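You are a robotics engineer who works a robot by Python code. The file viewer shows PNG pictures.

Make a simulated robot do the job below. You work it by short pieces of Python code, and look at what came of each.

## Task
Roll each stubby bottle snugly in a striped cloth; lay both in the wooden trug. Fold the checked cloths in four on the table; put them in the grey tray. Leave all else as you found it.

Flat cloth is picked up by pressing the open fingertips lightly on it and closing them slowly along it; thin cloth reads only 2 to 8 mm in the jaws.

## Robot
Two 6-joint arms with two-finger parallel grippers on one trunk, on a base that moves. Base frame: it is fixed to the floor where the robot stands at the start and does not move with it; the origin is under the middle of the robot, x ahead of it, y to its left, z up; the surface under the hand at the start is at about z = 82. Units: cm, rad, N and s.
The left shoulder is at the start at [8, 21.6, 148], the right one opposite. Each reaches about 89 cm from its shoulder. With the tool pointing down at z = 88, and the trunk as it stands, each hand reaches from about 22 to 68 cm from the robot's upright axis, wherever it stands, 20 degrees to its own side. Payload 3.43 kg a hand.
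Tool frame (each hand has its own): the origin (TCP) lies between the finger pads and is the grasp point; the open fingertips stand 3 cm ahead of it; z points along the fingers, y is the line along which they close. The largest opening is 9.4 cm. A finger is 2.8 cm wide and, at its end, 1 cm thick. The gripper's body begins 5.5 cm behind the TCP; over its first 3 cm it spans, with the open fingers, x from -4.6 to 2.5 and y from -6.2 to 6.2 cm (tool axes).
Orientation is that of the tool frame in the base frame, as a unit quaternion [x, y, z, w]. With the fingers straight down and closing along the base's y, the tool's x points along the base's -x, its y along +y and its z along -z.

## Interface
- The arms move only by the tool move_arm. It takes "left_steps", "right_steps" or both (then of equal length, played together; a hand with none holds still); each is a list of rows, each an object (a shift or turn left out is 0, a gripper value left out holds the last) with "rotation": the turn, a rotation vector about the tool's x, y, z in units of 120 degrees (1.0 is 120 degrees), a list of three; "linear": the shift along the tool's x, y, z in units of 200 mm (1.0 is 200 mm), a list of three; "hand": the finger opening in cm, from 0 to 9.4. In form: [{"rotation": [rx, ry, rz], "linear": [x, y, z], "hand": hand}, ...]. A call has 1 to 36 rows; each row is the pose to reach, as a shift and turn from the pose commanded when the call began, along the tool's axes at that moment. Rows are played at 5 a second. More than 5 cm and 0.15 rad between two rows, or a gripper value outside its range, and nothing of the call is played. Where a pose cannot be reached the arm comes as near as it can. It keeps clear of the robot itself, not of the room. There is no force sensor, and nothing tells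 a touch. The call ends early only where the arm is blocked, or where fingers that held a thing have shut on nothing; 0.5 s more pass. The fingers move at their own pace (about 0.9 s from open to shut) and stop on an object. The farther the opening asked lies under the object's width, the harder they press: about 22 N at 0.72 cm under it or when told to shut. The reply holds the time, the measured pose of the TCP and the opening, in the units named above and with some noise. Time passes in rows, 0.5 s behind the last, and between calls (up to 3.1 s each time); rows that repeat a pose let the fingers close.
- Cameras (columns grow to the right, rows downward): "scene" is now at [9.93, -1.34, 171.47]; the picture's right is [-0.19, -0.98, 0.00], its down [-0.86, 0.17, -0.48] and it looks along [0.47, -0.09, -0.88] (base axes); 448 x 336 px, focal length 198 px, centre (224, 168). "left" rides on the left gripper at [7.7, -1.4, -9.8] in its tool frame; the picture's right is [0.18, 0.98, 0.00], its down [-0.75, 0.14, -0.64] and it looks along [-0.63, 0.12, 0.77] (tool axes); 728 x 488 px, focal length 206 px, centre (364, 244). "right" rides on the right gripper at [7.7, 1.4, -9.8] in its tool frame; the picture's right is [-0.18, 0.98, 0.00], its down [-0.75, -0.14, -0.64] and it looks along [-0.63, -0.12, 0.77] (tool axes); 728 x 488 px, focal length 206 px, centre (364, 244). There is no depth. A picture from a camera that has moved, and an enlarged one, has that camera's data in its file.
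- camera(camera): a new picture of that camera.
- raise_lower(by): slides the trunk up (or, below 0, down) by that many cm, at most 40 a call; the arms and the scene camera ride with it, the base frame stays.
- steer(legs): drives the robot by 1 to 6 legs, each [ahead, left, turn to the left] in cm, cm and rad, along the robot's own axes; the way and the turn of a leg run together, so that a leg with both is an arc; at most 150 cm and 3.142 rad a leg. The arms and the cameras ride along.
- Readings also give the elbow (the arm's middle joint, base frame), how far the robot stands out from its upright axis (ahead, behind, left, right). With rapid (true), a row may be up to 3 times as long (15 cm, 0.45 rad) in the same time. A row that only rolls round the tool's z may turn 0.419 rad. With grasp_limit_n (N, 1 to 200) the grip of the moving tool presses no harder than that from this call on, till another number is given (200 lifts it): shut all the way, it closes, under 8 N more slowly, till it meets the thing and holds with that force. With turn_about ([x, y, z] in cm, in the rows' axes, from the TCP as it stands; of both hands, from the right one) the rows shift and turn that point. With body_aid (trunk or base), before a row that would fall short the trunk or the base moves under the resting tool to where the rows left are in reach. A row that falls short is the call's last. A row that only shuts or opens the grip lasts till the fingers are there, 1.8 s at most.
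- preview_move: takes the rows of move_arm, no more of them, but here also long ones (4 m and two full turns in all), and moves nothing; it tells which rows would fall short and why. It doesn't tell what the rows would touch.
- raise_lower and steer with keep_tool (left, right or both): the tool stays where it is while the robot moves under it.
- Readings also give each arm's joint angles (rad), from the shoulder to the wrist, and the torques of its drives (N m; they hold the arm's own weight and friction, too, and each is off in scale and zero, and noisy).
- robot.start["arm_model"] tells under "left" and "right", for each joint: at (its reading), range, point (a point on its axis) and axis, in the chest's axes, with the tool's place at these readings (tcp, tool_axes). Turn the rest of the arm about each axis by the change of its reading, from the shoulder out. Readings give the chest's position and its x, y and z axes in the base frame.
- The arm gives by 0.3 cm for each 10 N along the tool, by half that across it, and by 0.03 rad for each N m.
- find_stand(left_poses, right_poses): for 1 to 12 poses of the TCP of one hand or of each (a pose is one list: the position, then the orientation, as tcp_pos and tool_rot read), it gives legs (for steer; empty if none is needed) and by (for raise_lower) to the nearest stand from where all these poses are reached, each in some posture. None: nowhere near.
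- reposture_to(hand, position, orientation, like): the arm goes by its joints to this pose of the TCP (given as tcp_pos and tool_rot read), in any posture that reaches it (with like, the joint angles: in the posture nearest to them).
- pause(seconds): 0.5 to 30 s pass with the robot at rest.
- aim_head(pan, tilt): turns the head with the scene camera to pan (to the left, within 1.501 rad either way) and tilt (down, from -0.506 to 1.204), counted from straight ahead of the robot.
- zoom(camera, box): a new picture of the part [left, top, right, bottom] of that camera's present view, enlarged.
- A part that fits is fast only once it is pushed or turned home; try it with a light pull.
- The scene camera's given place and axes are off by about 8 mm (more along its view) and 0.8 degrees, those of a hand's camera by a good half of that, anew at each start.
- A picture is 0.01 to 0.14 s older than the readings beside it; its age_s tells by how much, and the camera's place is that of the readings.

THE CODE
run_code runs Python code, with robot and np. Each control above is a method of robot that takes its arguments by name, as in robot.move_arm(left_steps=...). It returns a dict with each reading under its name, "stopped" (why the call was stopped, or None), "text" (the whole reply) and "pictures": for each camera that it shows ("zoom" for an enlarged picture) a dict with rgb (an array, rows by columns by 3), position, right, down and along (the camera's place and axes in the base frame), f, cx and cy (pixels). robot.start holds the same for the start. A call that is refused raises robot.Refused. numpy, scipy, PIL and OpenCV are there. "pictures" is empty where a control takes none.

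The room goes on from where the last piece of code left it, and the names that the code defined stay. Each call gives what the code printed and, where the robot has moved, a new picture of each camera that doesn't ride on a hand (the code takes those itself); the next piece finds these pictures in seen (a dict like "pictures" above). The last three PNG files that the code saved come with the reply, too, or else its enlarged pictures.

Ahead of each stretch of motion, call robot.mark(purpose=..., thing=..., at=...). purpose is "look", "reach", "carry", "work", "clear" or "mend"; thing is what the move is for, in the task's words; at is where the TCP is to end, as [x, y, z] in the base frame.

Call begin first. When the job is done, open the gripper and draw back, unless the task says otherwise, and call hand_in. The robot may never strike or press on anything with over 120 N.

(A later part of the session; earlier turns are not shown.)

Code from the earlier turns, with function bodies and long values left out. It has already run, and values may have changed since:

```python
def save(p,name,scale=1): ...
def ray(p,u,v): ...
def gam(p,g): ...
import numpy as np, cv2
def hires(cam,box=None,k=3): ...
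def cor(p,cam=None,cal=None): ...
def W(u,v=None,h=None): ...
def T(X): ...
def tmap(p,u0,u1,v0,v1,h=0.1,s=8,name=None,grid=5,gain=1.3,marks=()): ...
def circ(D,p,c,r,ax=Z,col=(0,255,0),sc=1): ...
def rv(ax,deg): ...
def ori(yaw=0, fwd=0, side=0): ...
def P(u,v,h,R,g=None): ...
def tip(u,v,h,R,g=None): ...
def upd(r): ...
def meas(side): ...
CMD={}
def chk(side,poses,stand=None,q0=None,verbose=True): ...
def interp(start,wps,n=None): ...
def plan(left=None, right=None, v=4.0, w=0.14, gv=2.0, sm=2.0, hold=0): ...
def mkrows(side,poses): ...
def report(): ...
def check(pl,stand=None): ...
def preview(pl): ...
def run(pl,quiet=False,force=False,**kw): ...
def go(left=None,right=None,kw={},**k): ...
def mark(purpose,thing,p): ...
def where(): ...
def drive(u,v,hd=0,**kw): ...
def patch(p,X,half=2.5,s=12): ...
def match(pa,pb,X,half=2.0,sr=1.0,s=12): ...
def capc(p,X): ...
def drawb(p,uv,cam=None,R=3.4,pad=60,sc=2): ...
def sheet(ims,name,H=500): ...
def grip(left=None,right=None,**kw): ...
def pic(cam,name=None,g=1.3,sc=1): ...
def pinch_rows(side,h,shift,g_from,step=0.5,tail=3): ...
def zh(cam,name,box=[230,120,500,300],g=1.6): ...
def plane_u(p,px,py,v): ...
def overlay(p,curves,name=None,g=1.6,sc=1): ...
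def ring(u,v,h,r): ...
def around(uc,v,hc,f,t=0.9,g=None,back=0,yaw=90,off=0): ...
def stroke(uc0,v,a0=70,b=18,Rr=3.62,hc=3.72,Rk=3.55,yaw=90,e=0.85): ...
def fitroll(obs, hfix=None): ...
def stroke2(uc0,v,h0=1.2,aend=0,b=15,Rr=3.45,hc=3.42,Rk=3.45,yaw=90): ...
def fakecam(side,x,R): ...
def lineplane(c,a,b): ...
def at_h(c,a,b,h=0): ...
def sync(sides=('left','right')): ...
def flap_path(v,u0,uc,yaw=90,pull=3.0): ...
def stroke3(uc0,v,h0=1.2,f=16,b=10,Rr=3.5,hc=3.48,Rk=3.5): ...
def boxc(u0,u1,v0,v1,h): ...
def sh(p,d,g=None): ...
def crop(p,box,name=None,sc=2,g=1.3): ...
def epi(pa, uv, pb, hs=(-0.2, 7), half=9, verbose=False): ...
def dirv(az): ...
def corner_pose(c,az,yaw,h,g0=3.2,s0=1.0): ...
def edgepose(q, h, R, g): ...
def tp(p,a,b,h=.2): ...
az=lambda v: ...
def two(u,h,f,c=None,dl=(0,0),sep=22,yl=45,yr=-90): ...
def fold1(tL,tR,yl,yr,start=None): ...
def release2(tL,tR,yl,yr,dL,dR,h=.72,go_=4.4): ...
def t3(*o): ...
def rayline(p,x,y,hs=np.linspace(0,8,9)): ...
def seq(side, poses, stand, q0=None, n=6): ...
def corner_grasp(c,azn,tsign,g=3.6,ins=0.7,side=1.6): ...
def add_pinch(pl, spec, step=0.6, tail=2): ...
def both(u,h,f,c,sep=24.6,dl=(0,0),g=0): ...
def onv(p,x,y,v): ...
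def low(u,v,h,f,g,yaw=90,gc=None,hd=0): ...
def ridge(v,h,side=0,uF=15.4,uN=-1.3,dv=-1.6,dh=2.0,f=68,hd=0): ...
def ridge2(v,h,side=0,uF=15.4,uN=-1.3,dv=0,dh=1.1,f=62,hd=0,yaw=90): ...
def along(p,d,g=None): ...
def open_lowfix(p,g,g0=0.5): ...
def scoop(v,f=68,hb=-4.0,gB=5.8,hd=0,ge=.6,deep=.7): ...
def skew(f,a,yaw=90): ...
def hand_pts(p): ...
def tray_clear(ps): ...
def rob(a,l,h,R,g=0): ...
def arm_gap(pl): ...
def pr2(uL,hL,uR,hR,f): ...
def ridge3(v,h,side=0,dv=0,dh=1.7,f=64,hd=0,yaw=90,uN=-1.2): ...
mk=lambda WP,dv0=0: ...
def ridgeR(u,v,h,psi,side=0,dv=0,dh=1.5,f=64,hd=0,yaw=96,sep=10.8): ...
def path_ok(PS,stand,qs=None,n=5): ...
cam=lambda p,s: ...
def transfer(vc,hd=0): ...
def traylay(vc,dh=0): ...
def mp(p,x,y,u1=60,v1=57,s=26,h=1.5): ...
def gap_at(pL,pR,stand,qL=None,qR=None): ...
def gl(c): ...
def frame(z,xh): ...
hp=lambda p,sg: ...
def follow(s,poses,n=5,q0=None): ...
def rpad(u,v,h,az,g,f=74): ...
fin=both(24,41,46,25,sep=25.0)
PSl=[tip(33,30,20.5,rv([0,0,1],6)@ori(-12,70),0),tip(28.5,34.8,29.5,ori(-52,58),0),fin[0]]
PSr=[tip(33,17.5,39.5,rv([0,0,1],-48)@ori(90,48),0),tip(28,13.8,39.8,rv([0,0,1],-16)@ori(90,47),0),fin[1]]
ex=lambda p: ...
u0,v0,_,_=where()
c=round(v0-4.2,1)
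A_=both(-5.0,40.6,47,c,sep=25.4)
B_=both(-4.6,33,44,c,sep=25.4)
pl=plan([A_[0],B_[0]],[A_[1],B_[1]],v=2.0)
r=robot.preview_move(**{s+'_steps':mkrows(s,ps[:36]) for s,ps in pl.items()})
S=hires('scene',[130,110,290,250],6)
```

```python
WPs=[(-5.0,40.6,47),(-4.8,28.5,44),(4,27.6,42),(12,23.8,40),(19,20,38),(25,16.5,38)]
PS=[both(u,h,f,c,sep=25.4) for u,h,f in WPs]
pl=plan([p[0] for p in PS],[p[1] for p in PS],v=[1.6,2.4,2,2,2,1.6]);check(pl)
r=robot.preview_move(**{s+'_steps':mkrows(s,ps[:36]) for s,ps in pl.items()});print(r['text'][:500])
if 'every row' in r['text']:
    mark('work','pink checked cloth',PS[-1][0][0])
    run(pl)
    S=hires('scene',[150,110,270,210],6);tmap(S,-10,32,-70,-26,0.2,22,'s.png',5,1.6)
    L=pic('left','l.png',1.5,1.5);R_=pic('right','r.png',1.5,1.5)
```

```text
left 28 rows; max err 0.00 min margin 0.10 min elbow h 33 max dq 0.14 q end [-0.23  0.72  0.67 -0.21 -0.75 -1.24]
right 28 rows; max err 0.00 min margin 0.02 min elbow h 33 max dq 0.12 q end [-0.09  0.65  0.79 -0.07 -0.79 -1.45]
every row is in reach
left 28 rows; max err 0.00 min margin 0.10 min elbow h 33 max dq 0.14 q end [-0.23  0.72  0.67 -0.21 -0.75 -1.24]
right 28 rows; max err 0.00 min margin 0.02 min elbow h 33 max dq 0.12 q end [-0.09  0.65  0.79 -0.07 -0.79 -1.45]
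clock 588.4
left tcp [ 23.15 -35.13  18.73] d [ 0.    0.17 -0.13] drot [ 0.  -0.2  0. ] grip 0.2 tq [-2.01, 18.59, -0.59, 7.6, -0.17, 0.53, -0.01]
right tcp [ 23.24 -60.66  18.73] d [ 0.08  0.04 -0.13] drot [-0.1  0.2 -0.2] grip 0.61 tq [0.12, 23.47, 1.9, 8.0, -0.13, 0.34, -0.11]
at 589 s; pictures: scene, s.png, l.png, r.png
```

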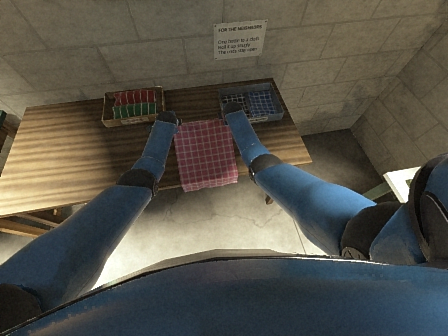

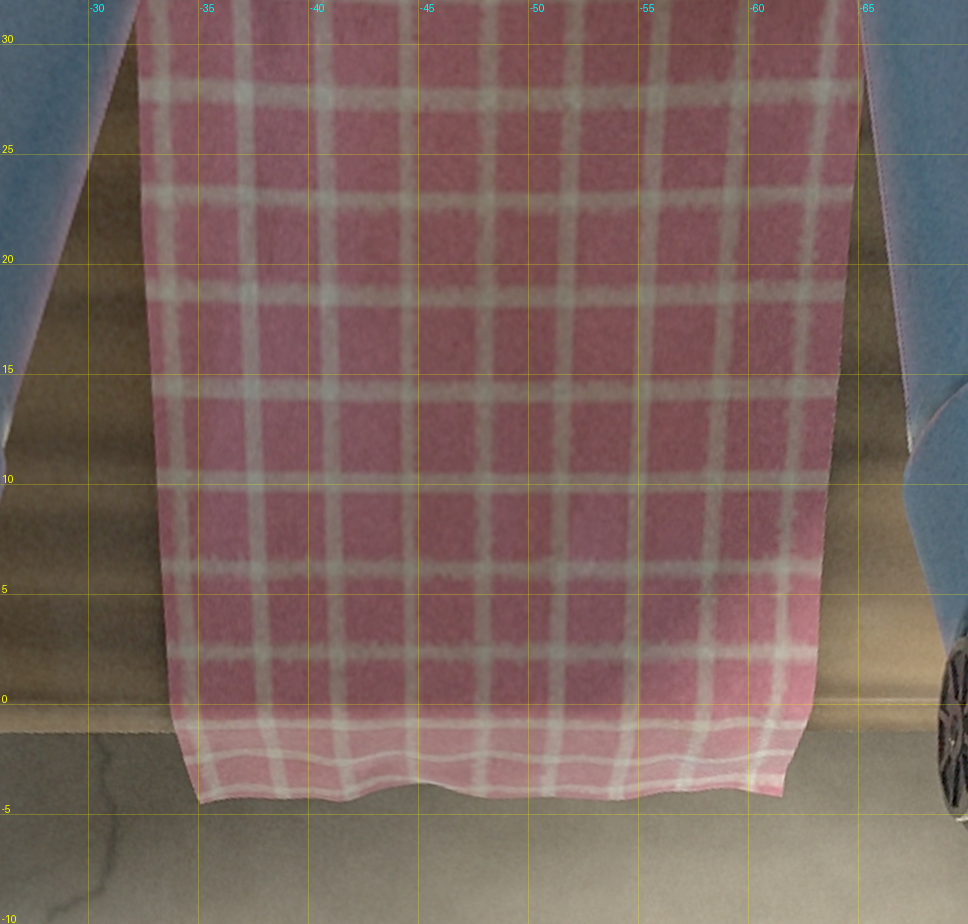

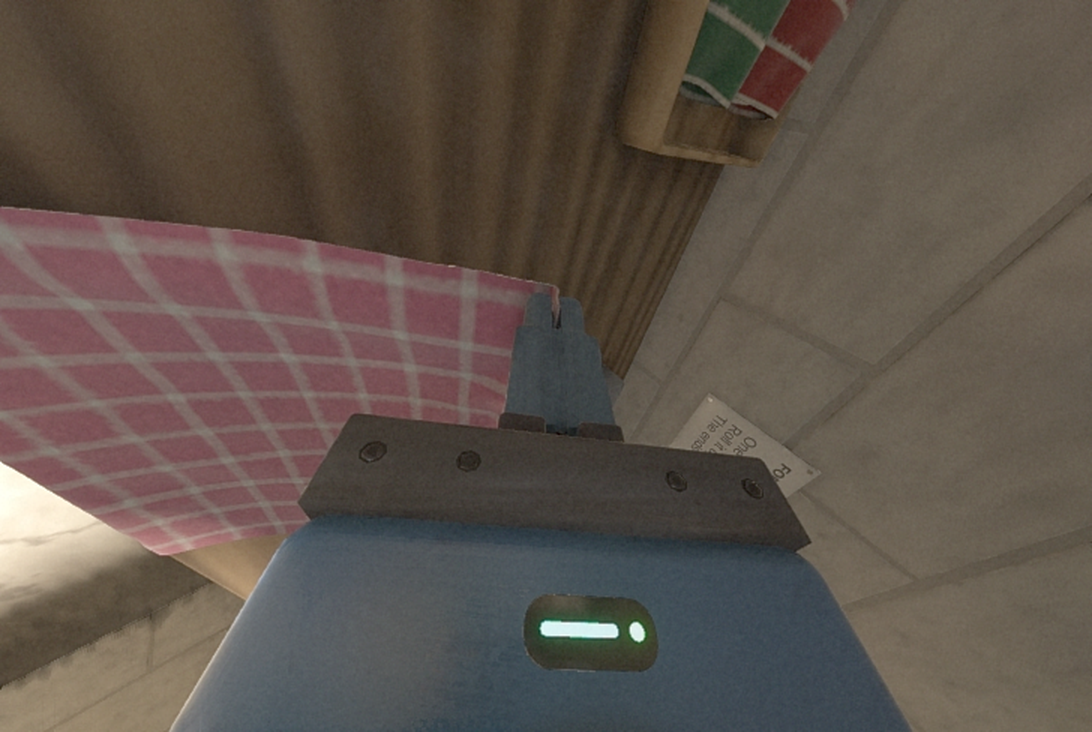

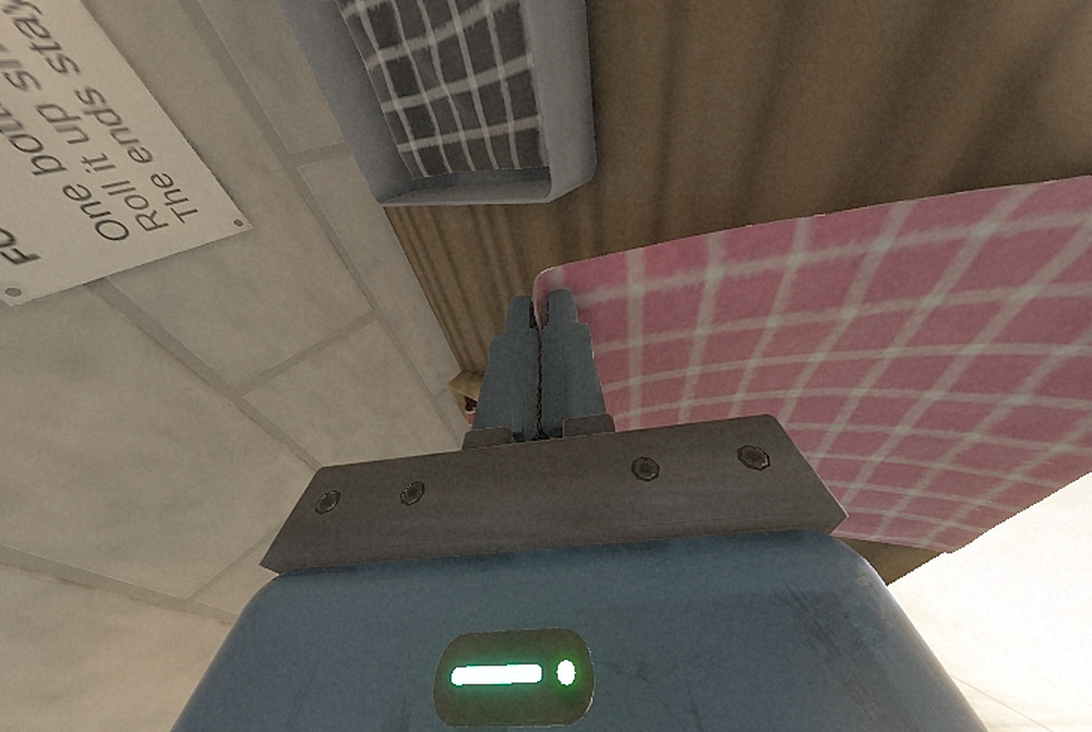

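```python
PS=[both(28.3,15.6,45,c,sep=25.4)]
pl=plan([p[0] for p in PS],[p[1] for p in PS],v=1.0,w=.06)
run(pl)
S=hires('scene',[165,150,255,205],6);tmap(S,-8,16,-68,-28,0.2,26,'s.png',5,1.6)
```

```text
left 6 rows; max err 1.06 min margin 0.00 min elbow h 44 max dq 0.26 q end [-0.22  1.03  0.03 -0.54 -0.24 -0.89]
right 6 rows; max err 0.00 min margin 0.40 min elbow h 43 max dq 0.09 q end [-0.08  0.8   0.43 -0.13 -0.45 -1.4 ]
Traceback (most recent call last):
  File "code241", line 3, in <module>
    run(pl)
    ~~~^^^^
  File "code10", line 73, in run
    if not check(pl) and not force: raise RuntimeError('not reachable')
                                    ^^^^^^^^^^^^^^^^^^^^^^^^^^^^^^^^^^^
RuntimeError: not reachable
at 589 s; pictures: none, as the robot has not moved
```

```python
u0,v0,_,h0=where()
drive(u0+3.0,v0,h0)
print(CMD['left'][0]+3*CMD['left'][1][:,2],CMD['right'][0]+3*CMD['right'][1][:,2])
S=hires('scene',[165,150,255,210],6);tmap(S,-8,16,-68,-28,0.2,26,'s.png',5,1.6)
```

```text
stopped None now [-49.3  -43.61 150.79  -0.15] [80.0, 38.0, 34.0, 38.0]
[ 28.64 -35.12  15.9 ] [ 28.62 -60.64  15.99]
at 590 s; pictures: scene, s.png
```

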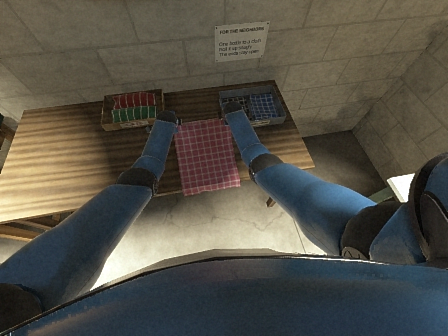

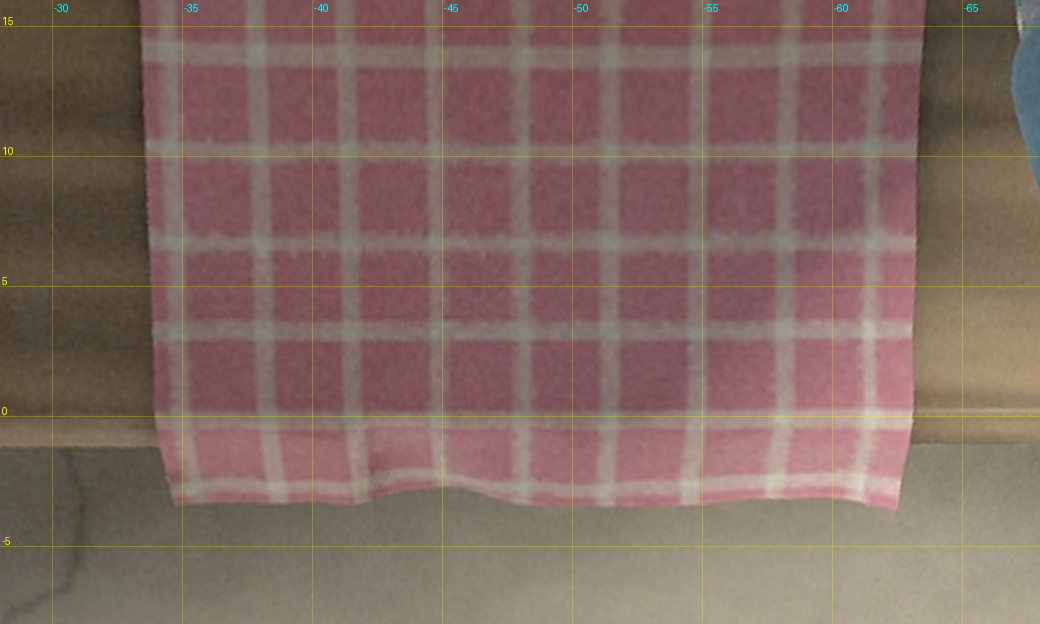

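```python
c=-47.9
PS=[both(29.3,16.9,39,c,sep=25.4)]
go([p[0] for p in PS],[p[1] for p in PS],v=.8,kw=dict(quiet=True))
PS=[both(u,h,f,c,sep=25.4) for u,h,f in((22,14.3,40),(14.5,14.2,42),(6.5,10.8,44),(1.6,6.0,45))]
pl=plan([p[0] for p in PS],[p[1] for p in PS],v=2.0);check(pl)
r=robot.preview_move(**{s+'_steps':mkrows(s,ps[:36]) for s,ps in pl.items()});print(r['text'][:500])
if 'every row' in r['text']:
    mark('work','pink checked cloth',both(-1.3,1.9,45,c)[0][0])
    run(pl)
    S=hires('scene',[165,140,255,215],6);tmap(S,-8,24,-68,-28,0.2,24,'s.png',5,1.6)
    L1=hires('left',[200,60,560,290],3);save(gam(L1,1.5),'l.png');R1=hires('right',[170,60,530,290],3);save(gam(R1,1.5),'r.png')
```

```text
left 4 rows; max err 0.00 min margin 0.63 min elbow h 44 max dq 0.01 q end [-0.23  0.73  0.68 -0.22 -0.74 -1.23]
right 4 rows; max err 0.00 min margin 0.75 min elbow h 42 max dq 0.01 q end [-0.08  0.66  0.8  -0.07 -0.78 -1.45]
left 18 rows; max err 0.00 min margin 0.58 min elbow h 33 max dq 0.12 q end [-0.45 -0.11  1.47 -0.5  -0.7  -0.85]
right 18 rows; max err 0.00 min margin 0.71 min elbow h 33 max dq 0.11 q end [-0.17 -0.17  1.54 -0.21 -0.6  -1.28]
every row is in reach
left 18 rows; max err 0.00 min margin 0.58 min elbow h 33 max dq 0.12 q end [-0.45 -0.11  1.47 -0.5  -0.7  -0.85]
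right 18 rows; max err 0.00 min margin 0.71 min elbow h 33 max dq 0.11 q end [-0.17 -0.17  1.54 -0.21 -0.6  -1.28]
clock 597.3
left tcp [ -1.08 -35.16   8.41] d [-0.56  0.04  0.29] drot [-0.2 -0.2 -0.1] grip 0.2 tq [-1.79, 6.42, -0.37, 7.12, -0.46, 0.53, 0.04]
right tcp [ -1.05 -60.57   8.35] d [-0.52  0.03  0.23] drot [-0.2 -0.2  0.1] grip 0.61 tq [0.11, 6.32, 1.99, 7.83, -0.14, 0.36, -0.11]
at 597 s; pictures: scene, s.png, l.png, r.png
```

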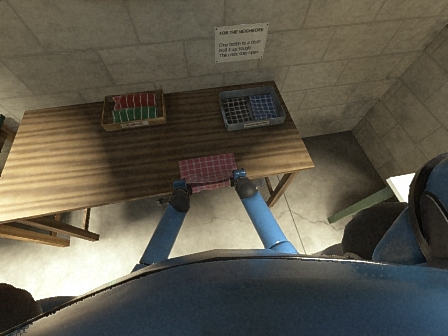

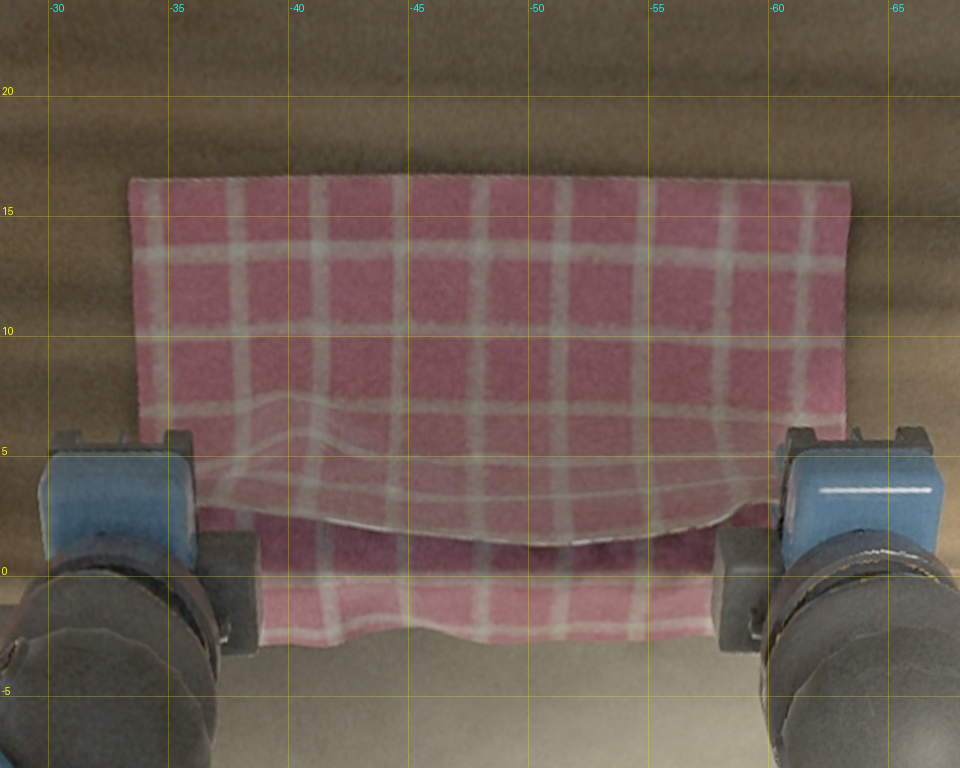

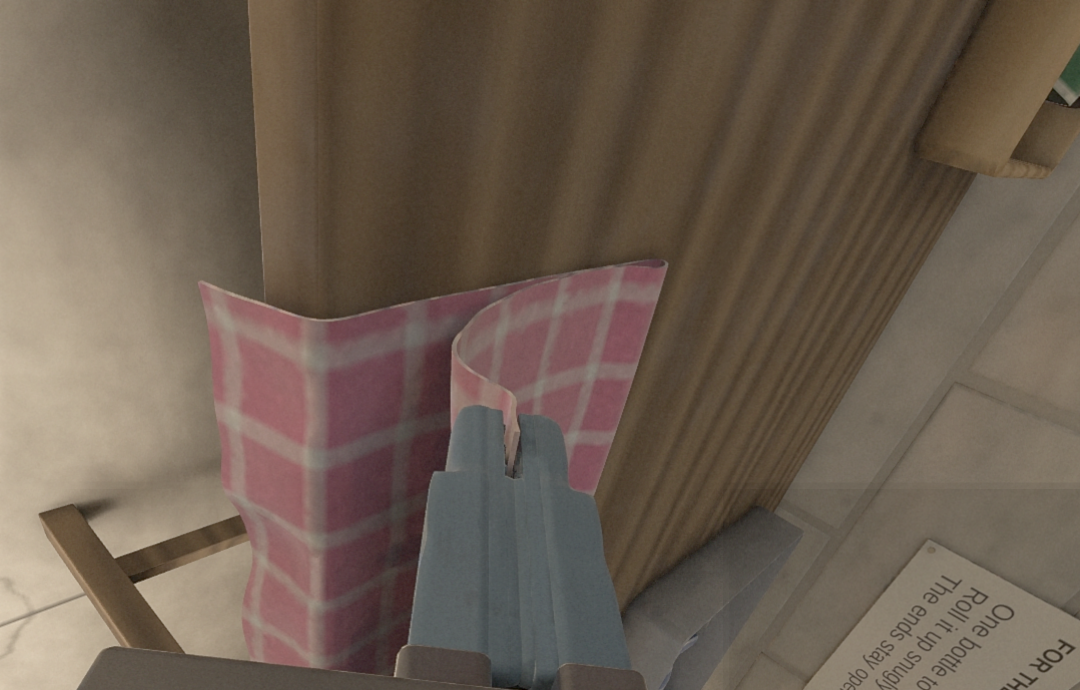

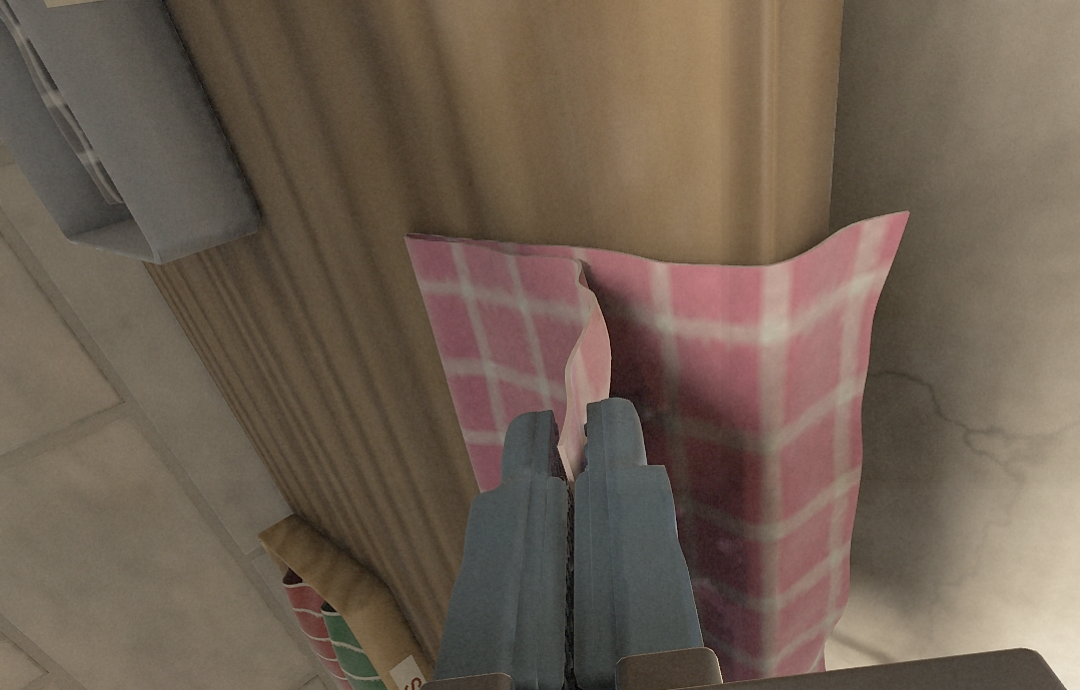

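```python
print(tp(R1,765,264,.15).round(2),tp(R1,660,262,.15).round(2),tp(R1,405,235,.5).round(2))
print(tp(L1,328,320,.15).round(2),tp(L1,415,303,.15).round(2),tp(L1,667,262,.5).round(2))
print(tp(R1,772,330,.15).round(2),tp(L1,318,355,.15).round(2))
# held corners: intersect the ray with the plane between the pads
for s,pc,xy in(('right',R1,(558,447)),('left',L1,(518,432))):
    x,Rm=meas(s);o,dd=ray(cor(pc),*xy);o2=T(o);d2=T(o+dd)-o2;t=((x-o2)@Rm[:,1])/(d2@Rm[:,1]);X=o2+t*d2;print(s,X.round(2),(Rm.T@(X-x)).round(2))
```

```text
[  0.12 -62.74   0.15] [  3.41 -62.58   0.15] [ 16.22 -62.93   0.5 ]
[  0.3  -34.09   0.15] [  3.28 -33.98   0.15] [ 16.79 -33.66   0.5 ]
[ -0.09 -61.15   0.15] [ -0.   -35.01   0.15]
right [ -0.91 -62.38   8.22] [ 1.81 -0.    0.19]
left [  0.12 -33.65   7.21] [ 1.51 -0.    1.7 ]
at 597 s; pictures: none, as the robot has not moved
```

```python
PSl=[tip(-1.2,-35.5,2.8,ori(-90,47),0),tip(-2.4,-35.55,.5,ori(-90,48),0)]
PSr=[tip(-0.6,-60.95,2.8,ori(90,47),0),tip(-1.65,-60.95,.6,ori(90,48),0)]
go(PSl,PSr,v=[1.4,1.0])
S=hires('scene',[165,140,255,215],6);tmap(S,-8,24,-68,-28,0.3,24,'s.png',5,1.6)
L1=hires('left',[200,60,560,290],3);save(gam(L1,1.5),'l.png');R1=hires('right',[170,60,530,290],3);save(gam(R1,1.5),'r.png')
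```

```text
left 8 rows; max err 0.01 min margin 1.01 min elbow h 33 max dq 0.08 q end [-0.54 -0.14  1.28 -0.84 -0.54 -0.43]
right 8 rows; max err 0.01 min margin 0.94 min elbow h 33 max dq 0.05 q end [-0.18 -0.21  1.35 -0.41 -0.34 -1.06]
clock 599.5
left tcp [ -5.16 -35.5    2.66] d [-0.53  0.05  0.15] drot [ 0.1 -0.5  0.2] grip 0.2 tq [-2.87, 5.01, -0.34, 7.25, -0.46, 0.3, -0.04]
right tcp [ -4.36 -60.94   2.84] d [-0.48  0.01  0.23] drot [-0.1 -0.   0.1] grip 0.61 tq [0.01, 4.04, 1.95, 7.1, -0.18, 0.34, -0.12]
at 599 s; pictures: scene, s.png, l.png, r.png
```

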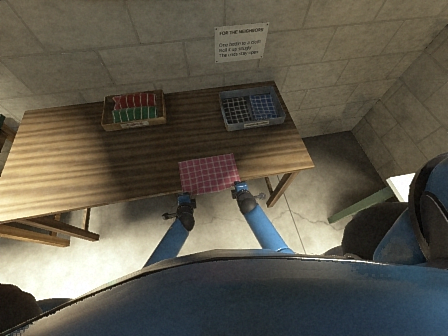

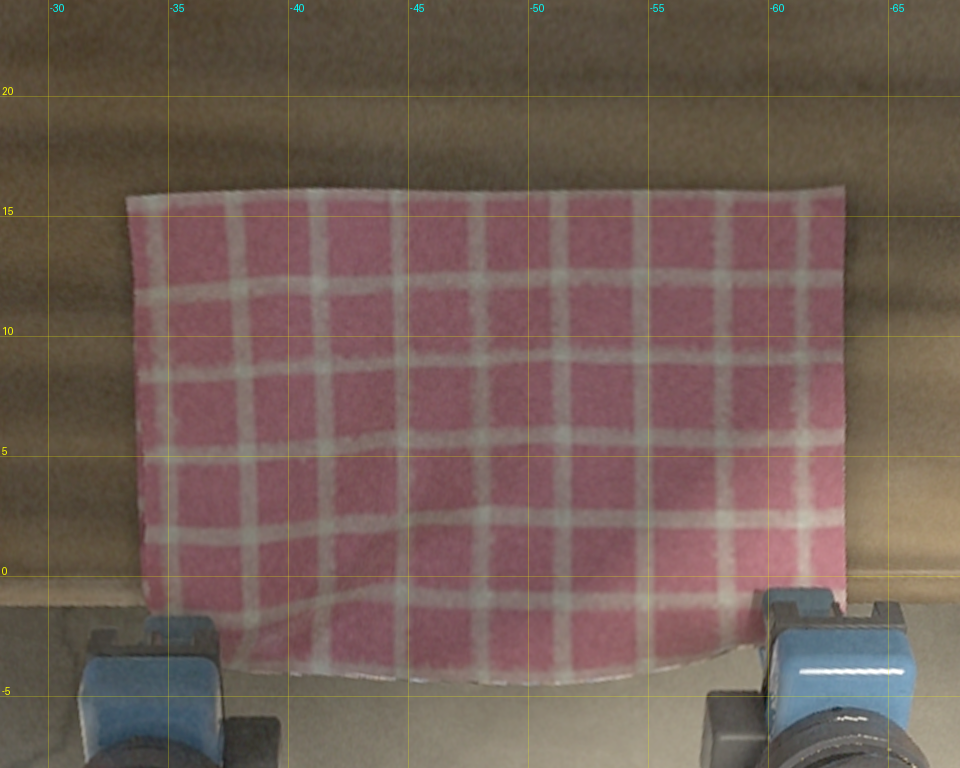

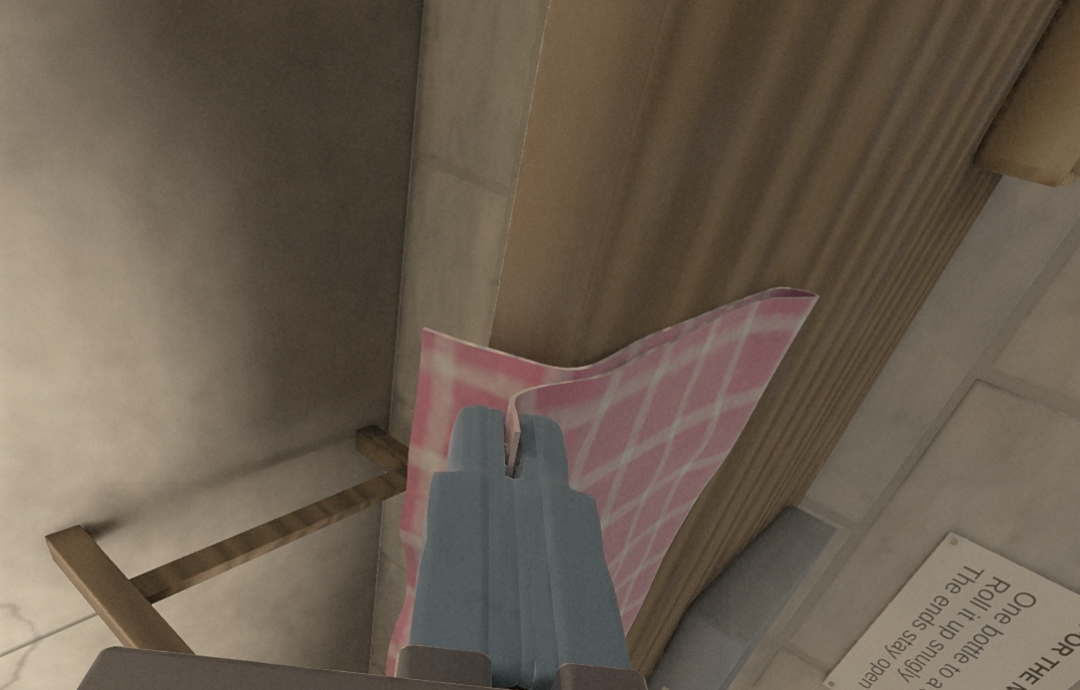

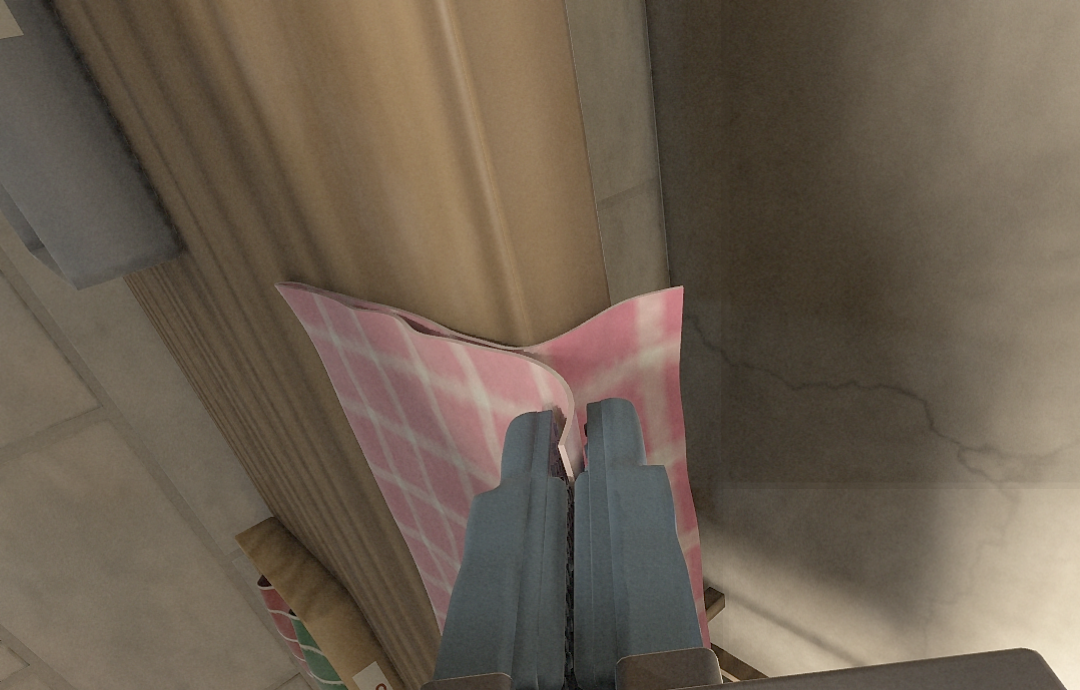

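```python
sync();pL0,pR0=CMD['left'],CMD['right'];vm=-48.4;dz=where()[2]-141.2
preL=tip(14.0,vm,4.5+dz,ori(0,0),5);preR=sh(low(-5.5,vm,-5.3,64,6.8),[0,0,dz])
PSl=[sh(pL0,[0,0,0],2.6),sh(pL0,[-4,0,.3],2.8),sh(pL0,[-4.5,0,5],3),tip(3,-39,12,ori(-45,22),4),preL]
PSr=[sh(pR0,[0,0,0],2.8),sh(pR0,[-4.6,0,.3],2.8),sh(pR0,[-5.5,1,2],3.5),sh(preR,[-1,-5,0],5.5),preR]
pl=plan(PSl,PSr,v=[1,1.6,2.5,3,3],gv=[1,1,1.5,1.5,1.5],sm=1.4)
check(pl);print(min(arm_gap(pl)))
r=robot.preview_move(**{s+'_steps':mkrows(s,ps[:36]) for s,ps in pl.items()});print(r['text'][:500])
if 'every row' in r['text']:
    mark('reach','pink checked cloth',(14,vm,7.5))
    run(pl)
    r=robot.raise_lower(by=float(-dz));upd(r);sync();print(where());report()
    S=hires('scene',[165,125,265,215],6);tmap(S,-8,24,-68,-28,0.3,24,'s.png',5,1.6)
    L=pic('left','l.png',1.5,1.5)
    R1=hires('right',[200,20,480,300],3.5)
    g=[[[u,vm,h] for u in (-4,1)] for h in (-5,-4,-3,-2,-1,0,1)]+[[[u,vm,h] for h in (-5,1)] for u in (-4,-3,-2,-1,0,1)]
    overlay(R1,g,'r.png',1.4)
```

```text
left 22 rows; max err 1.41 min margin 0.23 min elbow h 33 max dq 0.47 q end [-0.44  0.89  0.44  0.   -1.33  0.44]
right 22 rows; max err 0.01 min margin 0.77 min elbow h 33 max dq 0.17 q end [-0.78 -0.21  1.4  -1.31 -0.71  0.07]
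20.5
left hand would fall short: row 22 (row 22: the arm is stretched; short by 1.0 cm and 0.052 rad; the last pose is in reach with the trunk moved by -5.0 cm; with body_aid the robot looks for a place from which the rows are in reach)
at 599 s; pictures: scene
```

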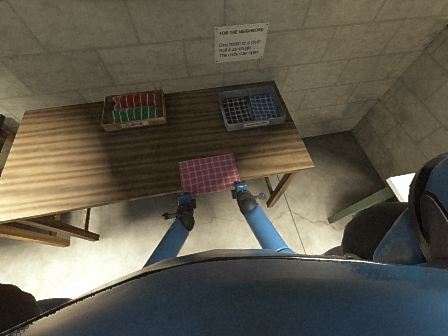

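```python
qL1=np.insert([-0.44,0.8,0.6,0,-1.33,0.44],2,0);qR1=np.insert([-0.78,-0.21,1.4,-1.31,-0.71,0.07],2,0)
for u0 in(-49.3,-47,-45):
  for v0 in(-43.6,-46):
    for Hh in(141,137,134):
        st=(u0,v0,Hh,0)
        PS=[(tip(14,vm,.3,ori(0,0),5),low(.3,vm,-5.2,64,6.8)),(tip(14.5,vm,14,ori(0,0),0),tip(-1,vm,15.5,ori(90,64),0)),ridge2(vm+9,8,-25,15.3,0,.3,1,61,8,135),ridge2(vm+13,1.8,-42,15,-.3,.6,.4,58,14,168)]
        a=path_ok(PS,st,[qL1,qR1]);print(st,[(x[0],float(x[1])) for x in a],a[0][3],a[1][3])
```

```text
(-49.3, -43.6, 141, 0) [(76.1, 0.0), (0.01, 0.53)] [-15. -21.  35.] [-40. -63.  23.]
(-49.3, -43.6, 137, 0) [(76.25, 0.0), (0.0, 0.41)] [-16. -21.  29.] [-40. -64.  19.]
(-49.3, -43.6, 134, 0) [(0.01, 0.15), (0.0, 0.34)] [-16. -21.  26.] [-40. -64.  16.]
(-49.3, -46, 141, 0) [(76.68, 0.0), (0.01, 0.57)] [-15. -22.  34.] [-39. -64.  23.]
(-49.3, -46, 137, 0) [(0.01, 0.19), (0.0, 0.45)] [-15. -22.  30.] [-39. -65.  19.]
(-49.3, -46, 134, 0) [(0.01, 0.11), (0.0, 0.38)] [-16. -22.  26.] [-39. -65.  16.]
(-47, -43.6, 141, 0) [(78.02, 0.0), (0.0, 0.49)] [-16. -21.  31.] [-38. -64.  23.]
(-47, -43.6, 137, 0) [(0.01, 0.15), (0.01, 0.38)] [-16. -21.  27.] [-39. -65.  19.]
(-47, -43.6, 134, 0) [(0.0, 0.08), (0.0, 0.3)] [-17. -21.  24.] [-39. -65.  16.]
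(-47, -46, 141, 0) [(0.01, 0.23), (0.0, 0.53)] [-14. -22.  33.] [-37. -65.  23.]
(-47, -46, 137, 0) [(0.01, 0.12), (0.01, 0.41)] [-16. -22.  27.] [-38. -66.  19.]
(-47, -46, 134, 0) [(0.0, 0.05), (0.0, 0.34)] [-17. -22.  24.] [-38. -66.  16.]
(-45, -43.6, 141, 0) [(0.0, 0.21), (0.0, 0.46)] [-15. -21.  30.] [-37. -65.  23.]
(-45, -43.6, 137, 0) [(0.0, 0.1), (0.0, 0.35)] [-16. -21.  25.] [-37. -66.  19.]
(-45, -43.6, 134, 0) [(0.0, 0.02), (0.0, 0.26)] [-17. -21.  22.] [-38. -66.  16.]
(-45, -46, 141, 0) [(0.01, 0.18), (0.0, 0.5)] [-15. -22.  31.] [-36. -66.  23.]
(-45, -46, 137, 0) [(0.0, 0.07), (0.01, 0.39)] [-16. -23.  25.] [-36. -67.  19.]
(-45, -46, 134, 0) [(0.09, 0.0), (0.0, 0.31)] [-17. -23.  22.] [-37. -67.  16.]
at 599 s; pictures: none, as the robot has not moved
```

```python
dz=where()[2]-134.5
preL=tip(14.0,vm,4.5+dz,ori(0,0),5);preR=sh(low(-5.5,vm,-5.3,64,6.8),[0,0,dz])
PSl=[sh(pL0,[0,0,0],2.6),sh(pL0,[-4,0,.3],2.8),sh(pL0,[-4.5,0,5],3),tip(3,-39,15,ori(-45,22),4),preL]
PSr=[sh(pR0,[0,0,0],2.8),sh(pR0,[-4.6,0,.3],2.8),sh(pR0,[-5.2,1,4],3.5),sh(preR,[0,-5,-3],5.5),preR]
pl=plan(PSl,PSr,v=[1,1.6,2.5,3,3],gv=[1,1,1.5,1.5,1.5],sm=1.4)
check(pl);print(min(arm_gap(pl)))
r=robot.preview_move(**{s+'_steps':mkrows(s,ps[:36]) for s,ps in pl.items()});print(r['text'][:500])
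if 'every row' in r['text']:
    mark('reach','pink checked cloth',(14,vm,7.5))
    run(pl)
    r=robot.raise_lower(by=float(-dz));upd(r);sync();print(where());report()
    S=hires('scene',[165,125,275,225],6);tmap(S,-8,24,-68,-28,0.3,24,'s.png',5,1.6)
    L=pic('left','l.png',1.5,1.5)
    R1=hires('right',[200,20,480,300],3.5)
    g=[[[u,vm,h] for u in (-4,1)] for h in (-5,-4,-3,-2,-1,0,1)]+[[[u,vm,h] for h in (-5,1)] for u in (-4,-3,-2,-1,0,1)]
    overlay(R1,g,'r.png',1.4)
```

```text
left 22 rows; max err 0.00 min margin 0.38 min elbow h 33 max dq 0.23 q end [-0.44  0.89  0.65  0.   -1.53  0.44]
right 22 rows; max err 0.01 min margin 0.76 min elbow h 33 max dq 0.14 q end [-0.78 -0.29  1.69 -1.09 -0.79 -0.23]
19.8
every row is in reach
left 22 rows; max err 0.00 min margin 0.38 min elbow h 33 max dq 0.23 q end [-0.44  0.89  0.65  0.   -1.53  0.44]
right 22 rows; max err 0.01 min margin 0.76 min elbow h 33 max dq 0.14 q end [-0.78 -0.29  1.69 -1.09 -0.79 -0.23]
clock 609.6
left tcp [ 13.96 -48.39  23.81] d [-0.04  0.01  0.01] drot [-0.3  0.1 -0. ] grip 4.9 tq [-2.06, 19.54, -0.67, 7.54, 0.09, -0.19, 0.01]
right tcp [ -6.83 -48.43  15.34] d [-0.12 -0.03 -0.03] drot [ 0.  -0.3  0.1] grip 6.7 tq [-0.32, 3.94, 1.87, 7.72, -0.96, -0.07, -0.07]
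(np.float64(-50.24571807225638), np.float64(-43.60824152404957), np.float64(134.54), np.float64(-0.14501437485165744))
left tcp [ 13.92 -48.4    7.58] d [-0.04  0.04 -0.07] drot [0. 0. 0.] grip 4.9 tq [-1.64, 20.15, -0.57, 7.23, -0.01, -0.05, 0.02]
right tcp [ -6.87 -48.48  -0.95] d [-0.04  0.   -0.07] drot [0. 0. 0.] grip 6.7 tq [-0.02, 4.02, 1.9, 7.23, -1.15, 0.07, -0.04]
at 612 s; pictures: scene, s.png, l.png, r.png
```

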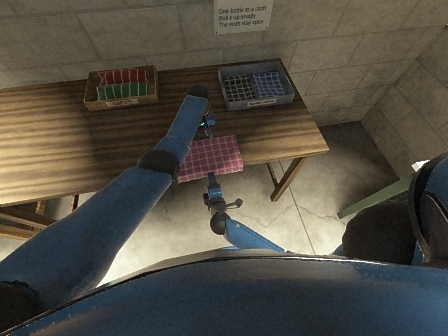

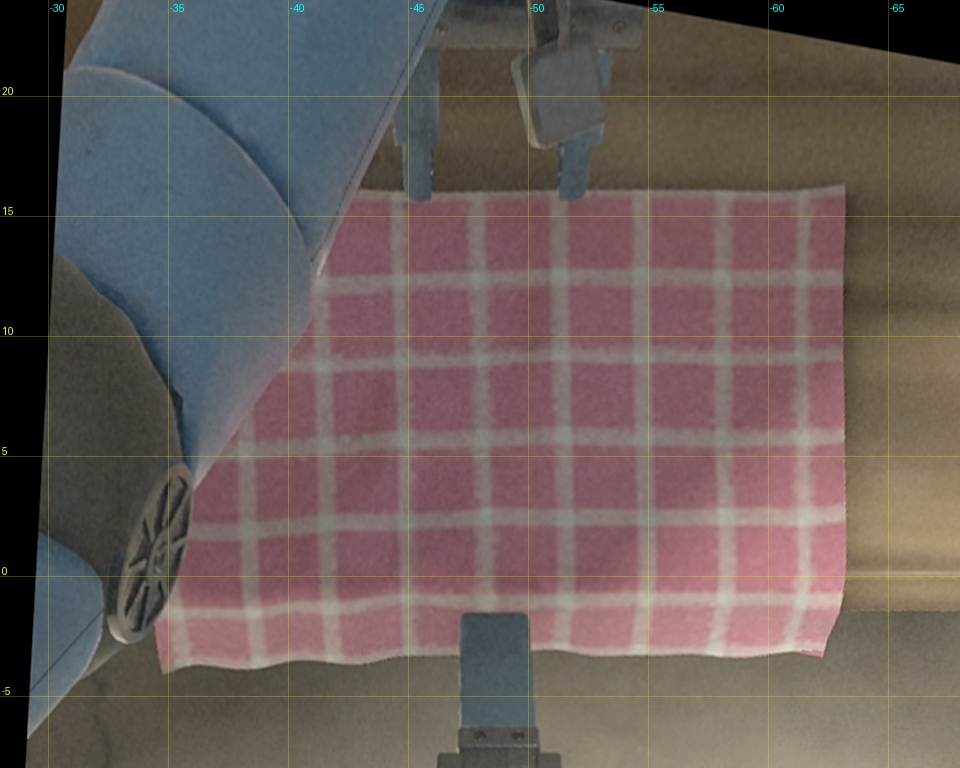

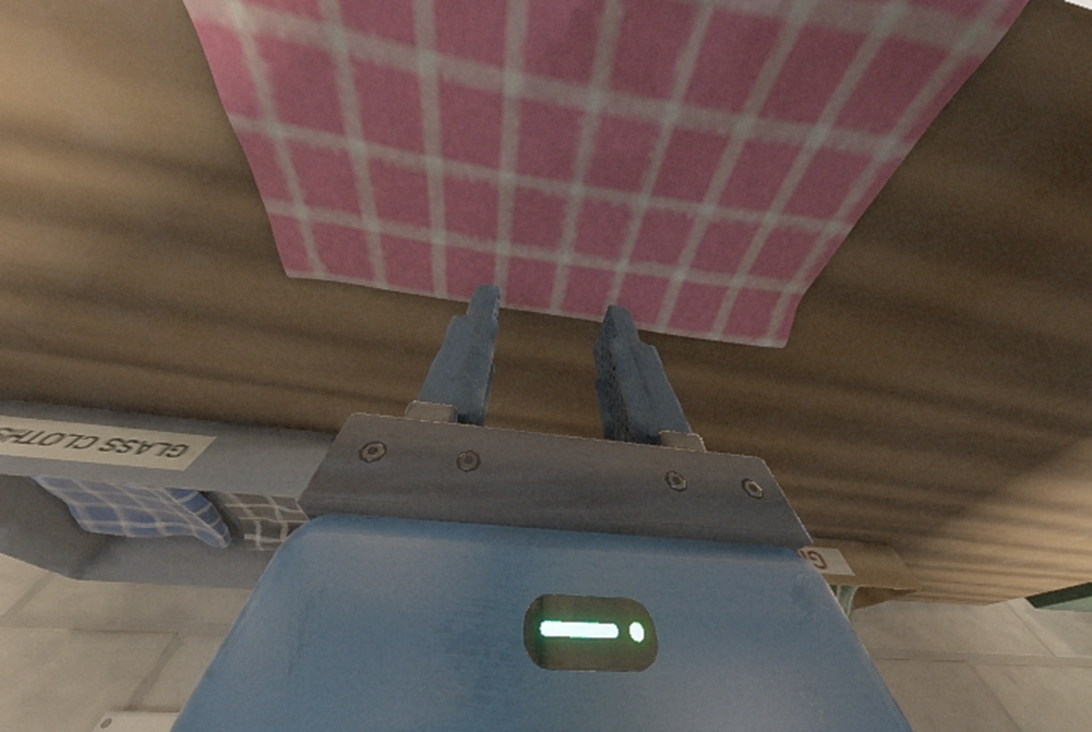

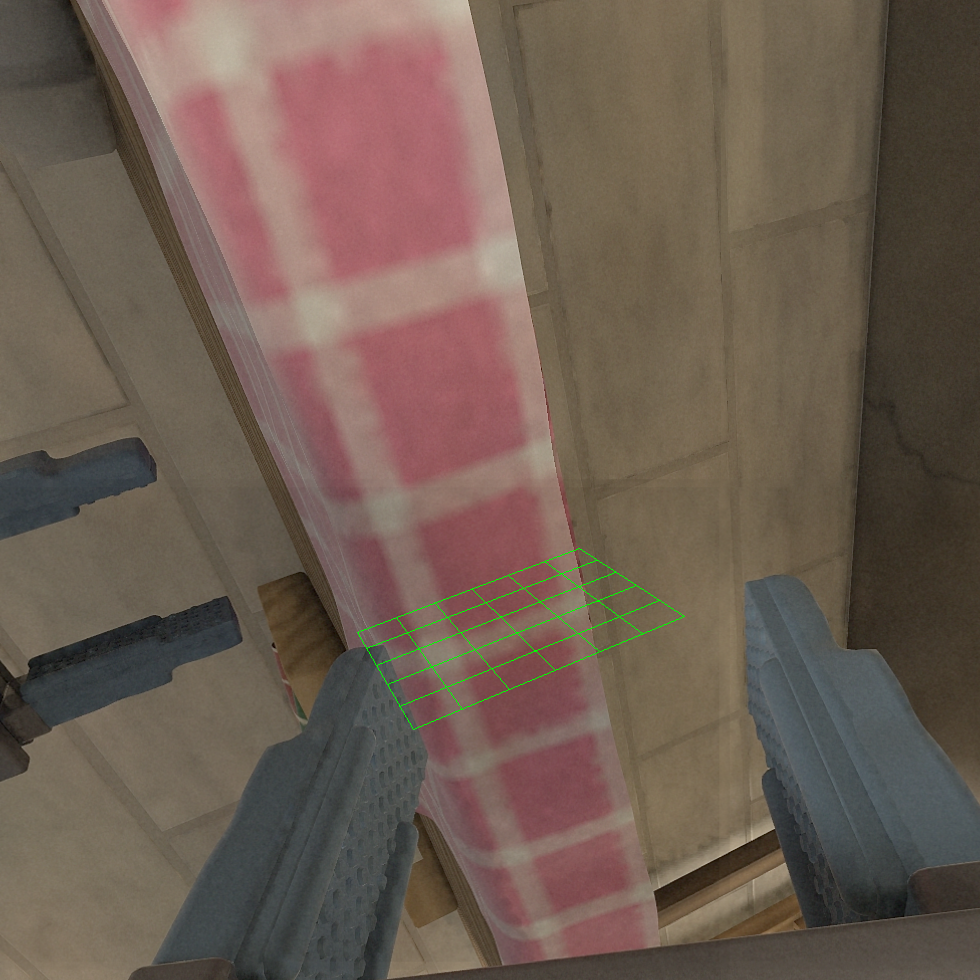

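```python
print(tp(L,557/1.5,305/1.5,.4).round(2),tp(L,287/1.5,276/1.5,.5).round(2),tp(L,785/1.5,347/1.5,.5).round(2),tp(L,598/1.5,102/1.5,.35).round(2),tp(L,552/1.5,313/1.5,.5).round(2))
vm=-48.3
PSr=[low(.3,vm,-5.3,64,7.2),low(-.3,vm,-3.6,64,5.6),low(-.9,vm,-1.9,64,4.2),low(-1.3,vm,-.5,64,3.2),low(-1.35,vm,.1,64,2.2),low(-1.35,vm,.2,64,.4,gc=0)]
mark('reach','pink checked cloth',PSr[-1][0])
go(None,PSr,v=[2.2,1.2,1.2,1.0,1.0,1.0],gv=.9,sm=1.0,hold=2,kw=dict(grasp_limit_n=18))
R1=hires('right',[240,20,480,300],3.5);save(gam(R1,1.4),'r.png')
S=hires('scene',[165,125,275,225],6);tmap(S,-8,24,-68,-28,0.3,24,'s.png',5,1.6)
```

```text
[ 15.3 -47.7   0.4] [ 16.16 -63.25   0.5 ] [ 15.63 -32.05   0.5 ] [  5.76 -47.89   0.35] [ 15.84 -47.91   0.5 ]
right 14 rows; max err 0.01 min margin 0.81 min elbow h 17 max dq 0.05 q end [-0.71 -0.25  1.74 -0.99 -0.77 -0.39]
clock 615.2
left tcp [ 13.94 -48.4    7.52] d [-0.02  0.04 -0.13] drot [0. 0. 0.] grip 4.9 tq [-2.12, 19.76, -0.63, 6.98, 0.1, -0.14, 0.03]
right tcp [ -3.95 -48.26   1.62] d [ 0.01  0.04 -0.07] drot [-0.1  0.  -0.1] grip 0.51 tq [0.2, 4.43, 1.88, 7.86, -0.9, 0.1, -0.12]
at 616 s; pictures: scene, r.png, s.png
```

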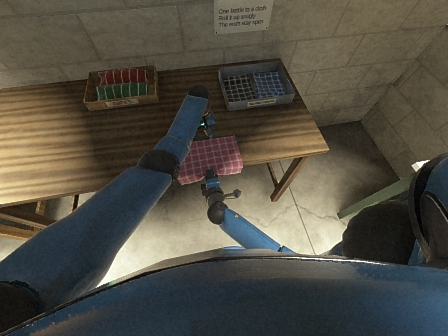

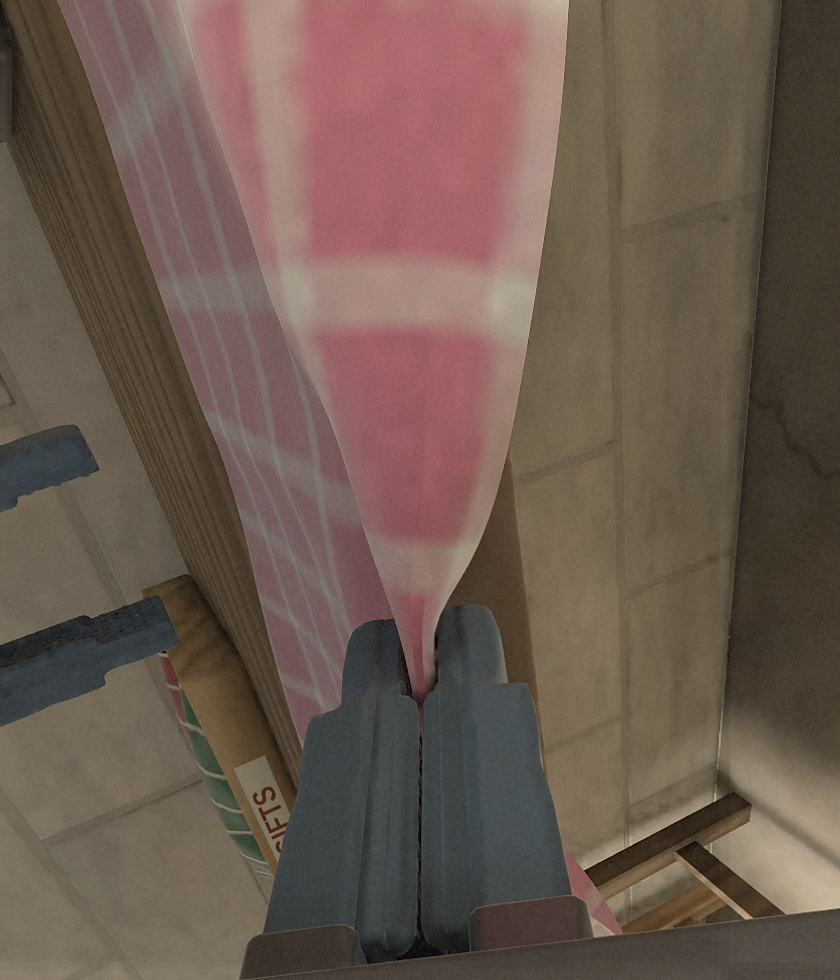

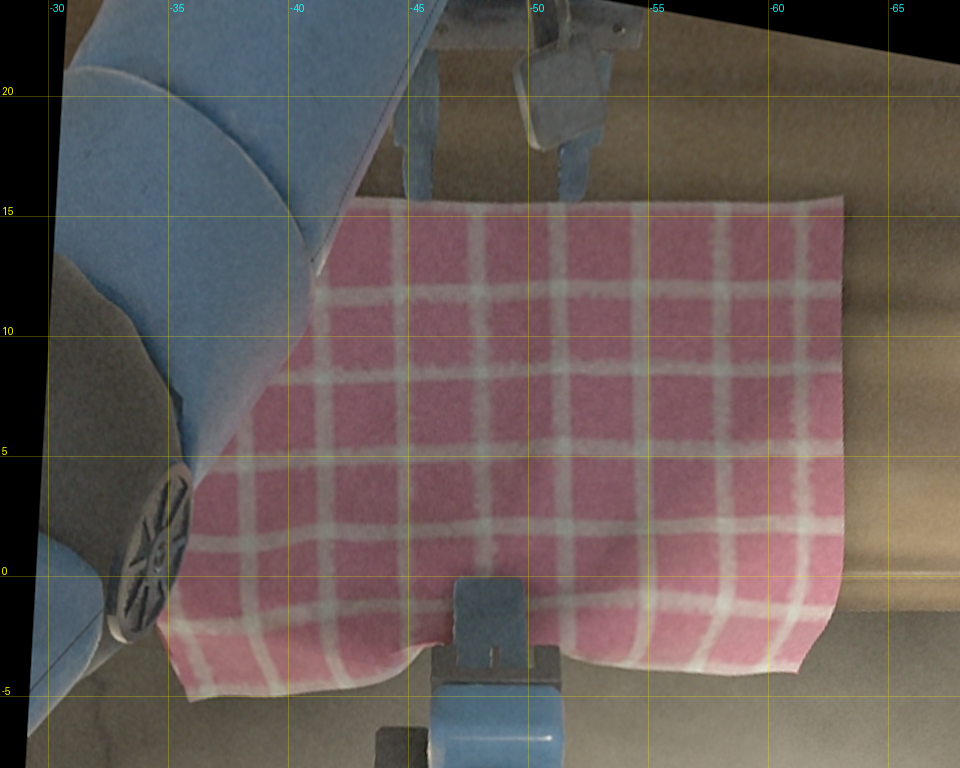

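```python
R2=hires('right',[325,150,405,250],6);save(gam(R2,1.7),'r.png',1.6)
S2=hires('scene',[198,165,228,190],6);save(gam(S2,1.6),'s.png',5)
R3=pic('right','r3.png',1.5,1.5)
```

```text
at 616 s; pictures: r.png, s.png, r3.png
```

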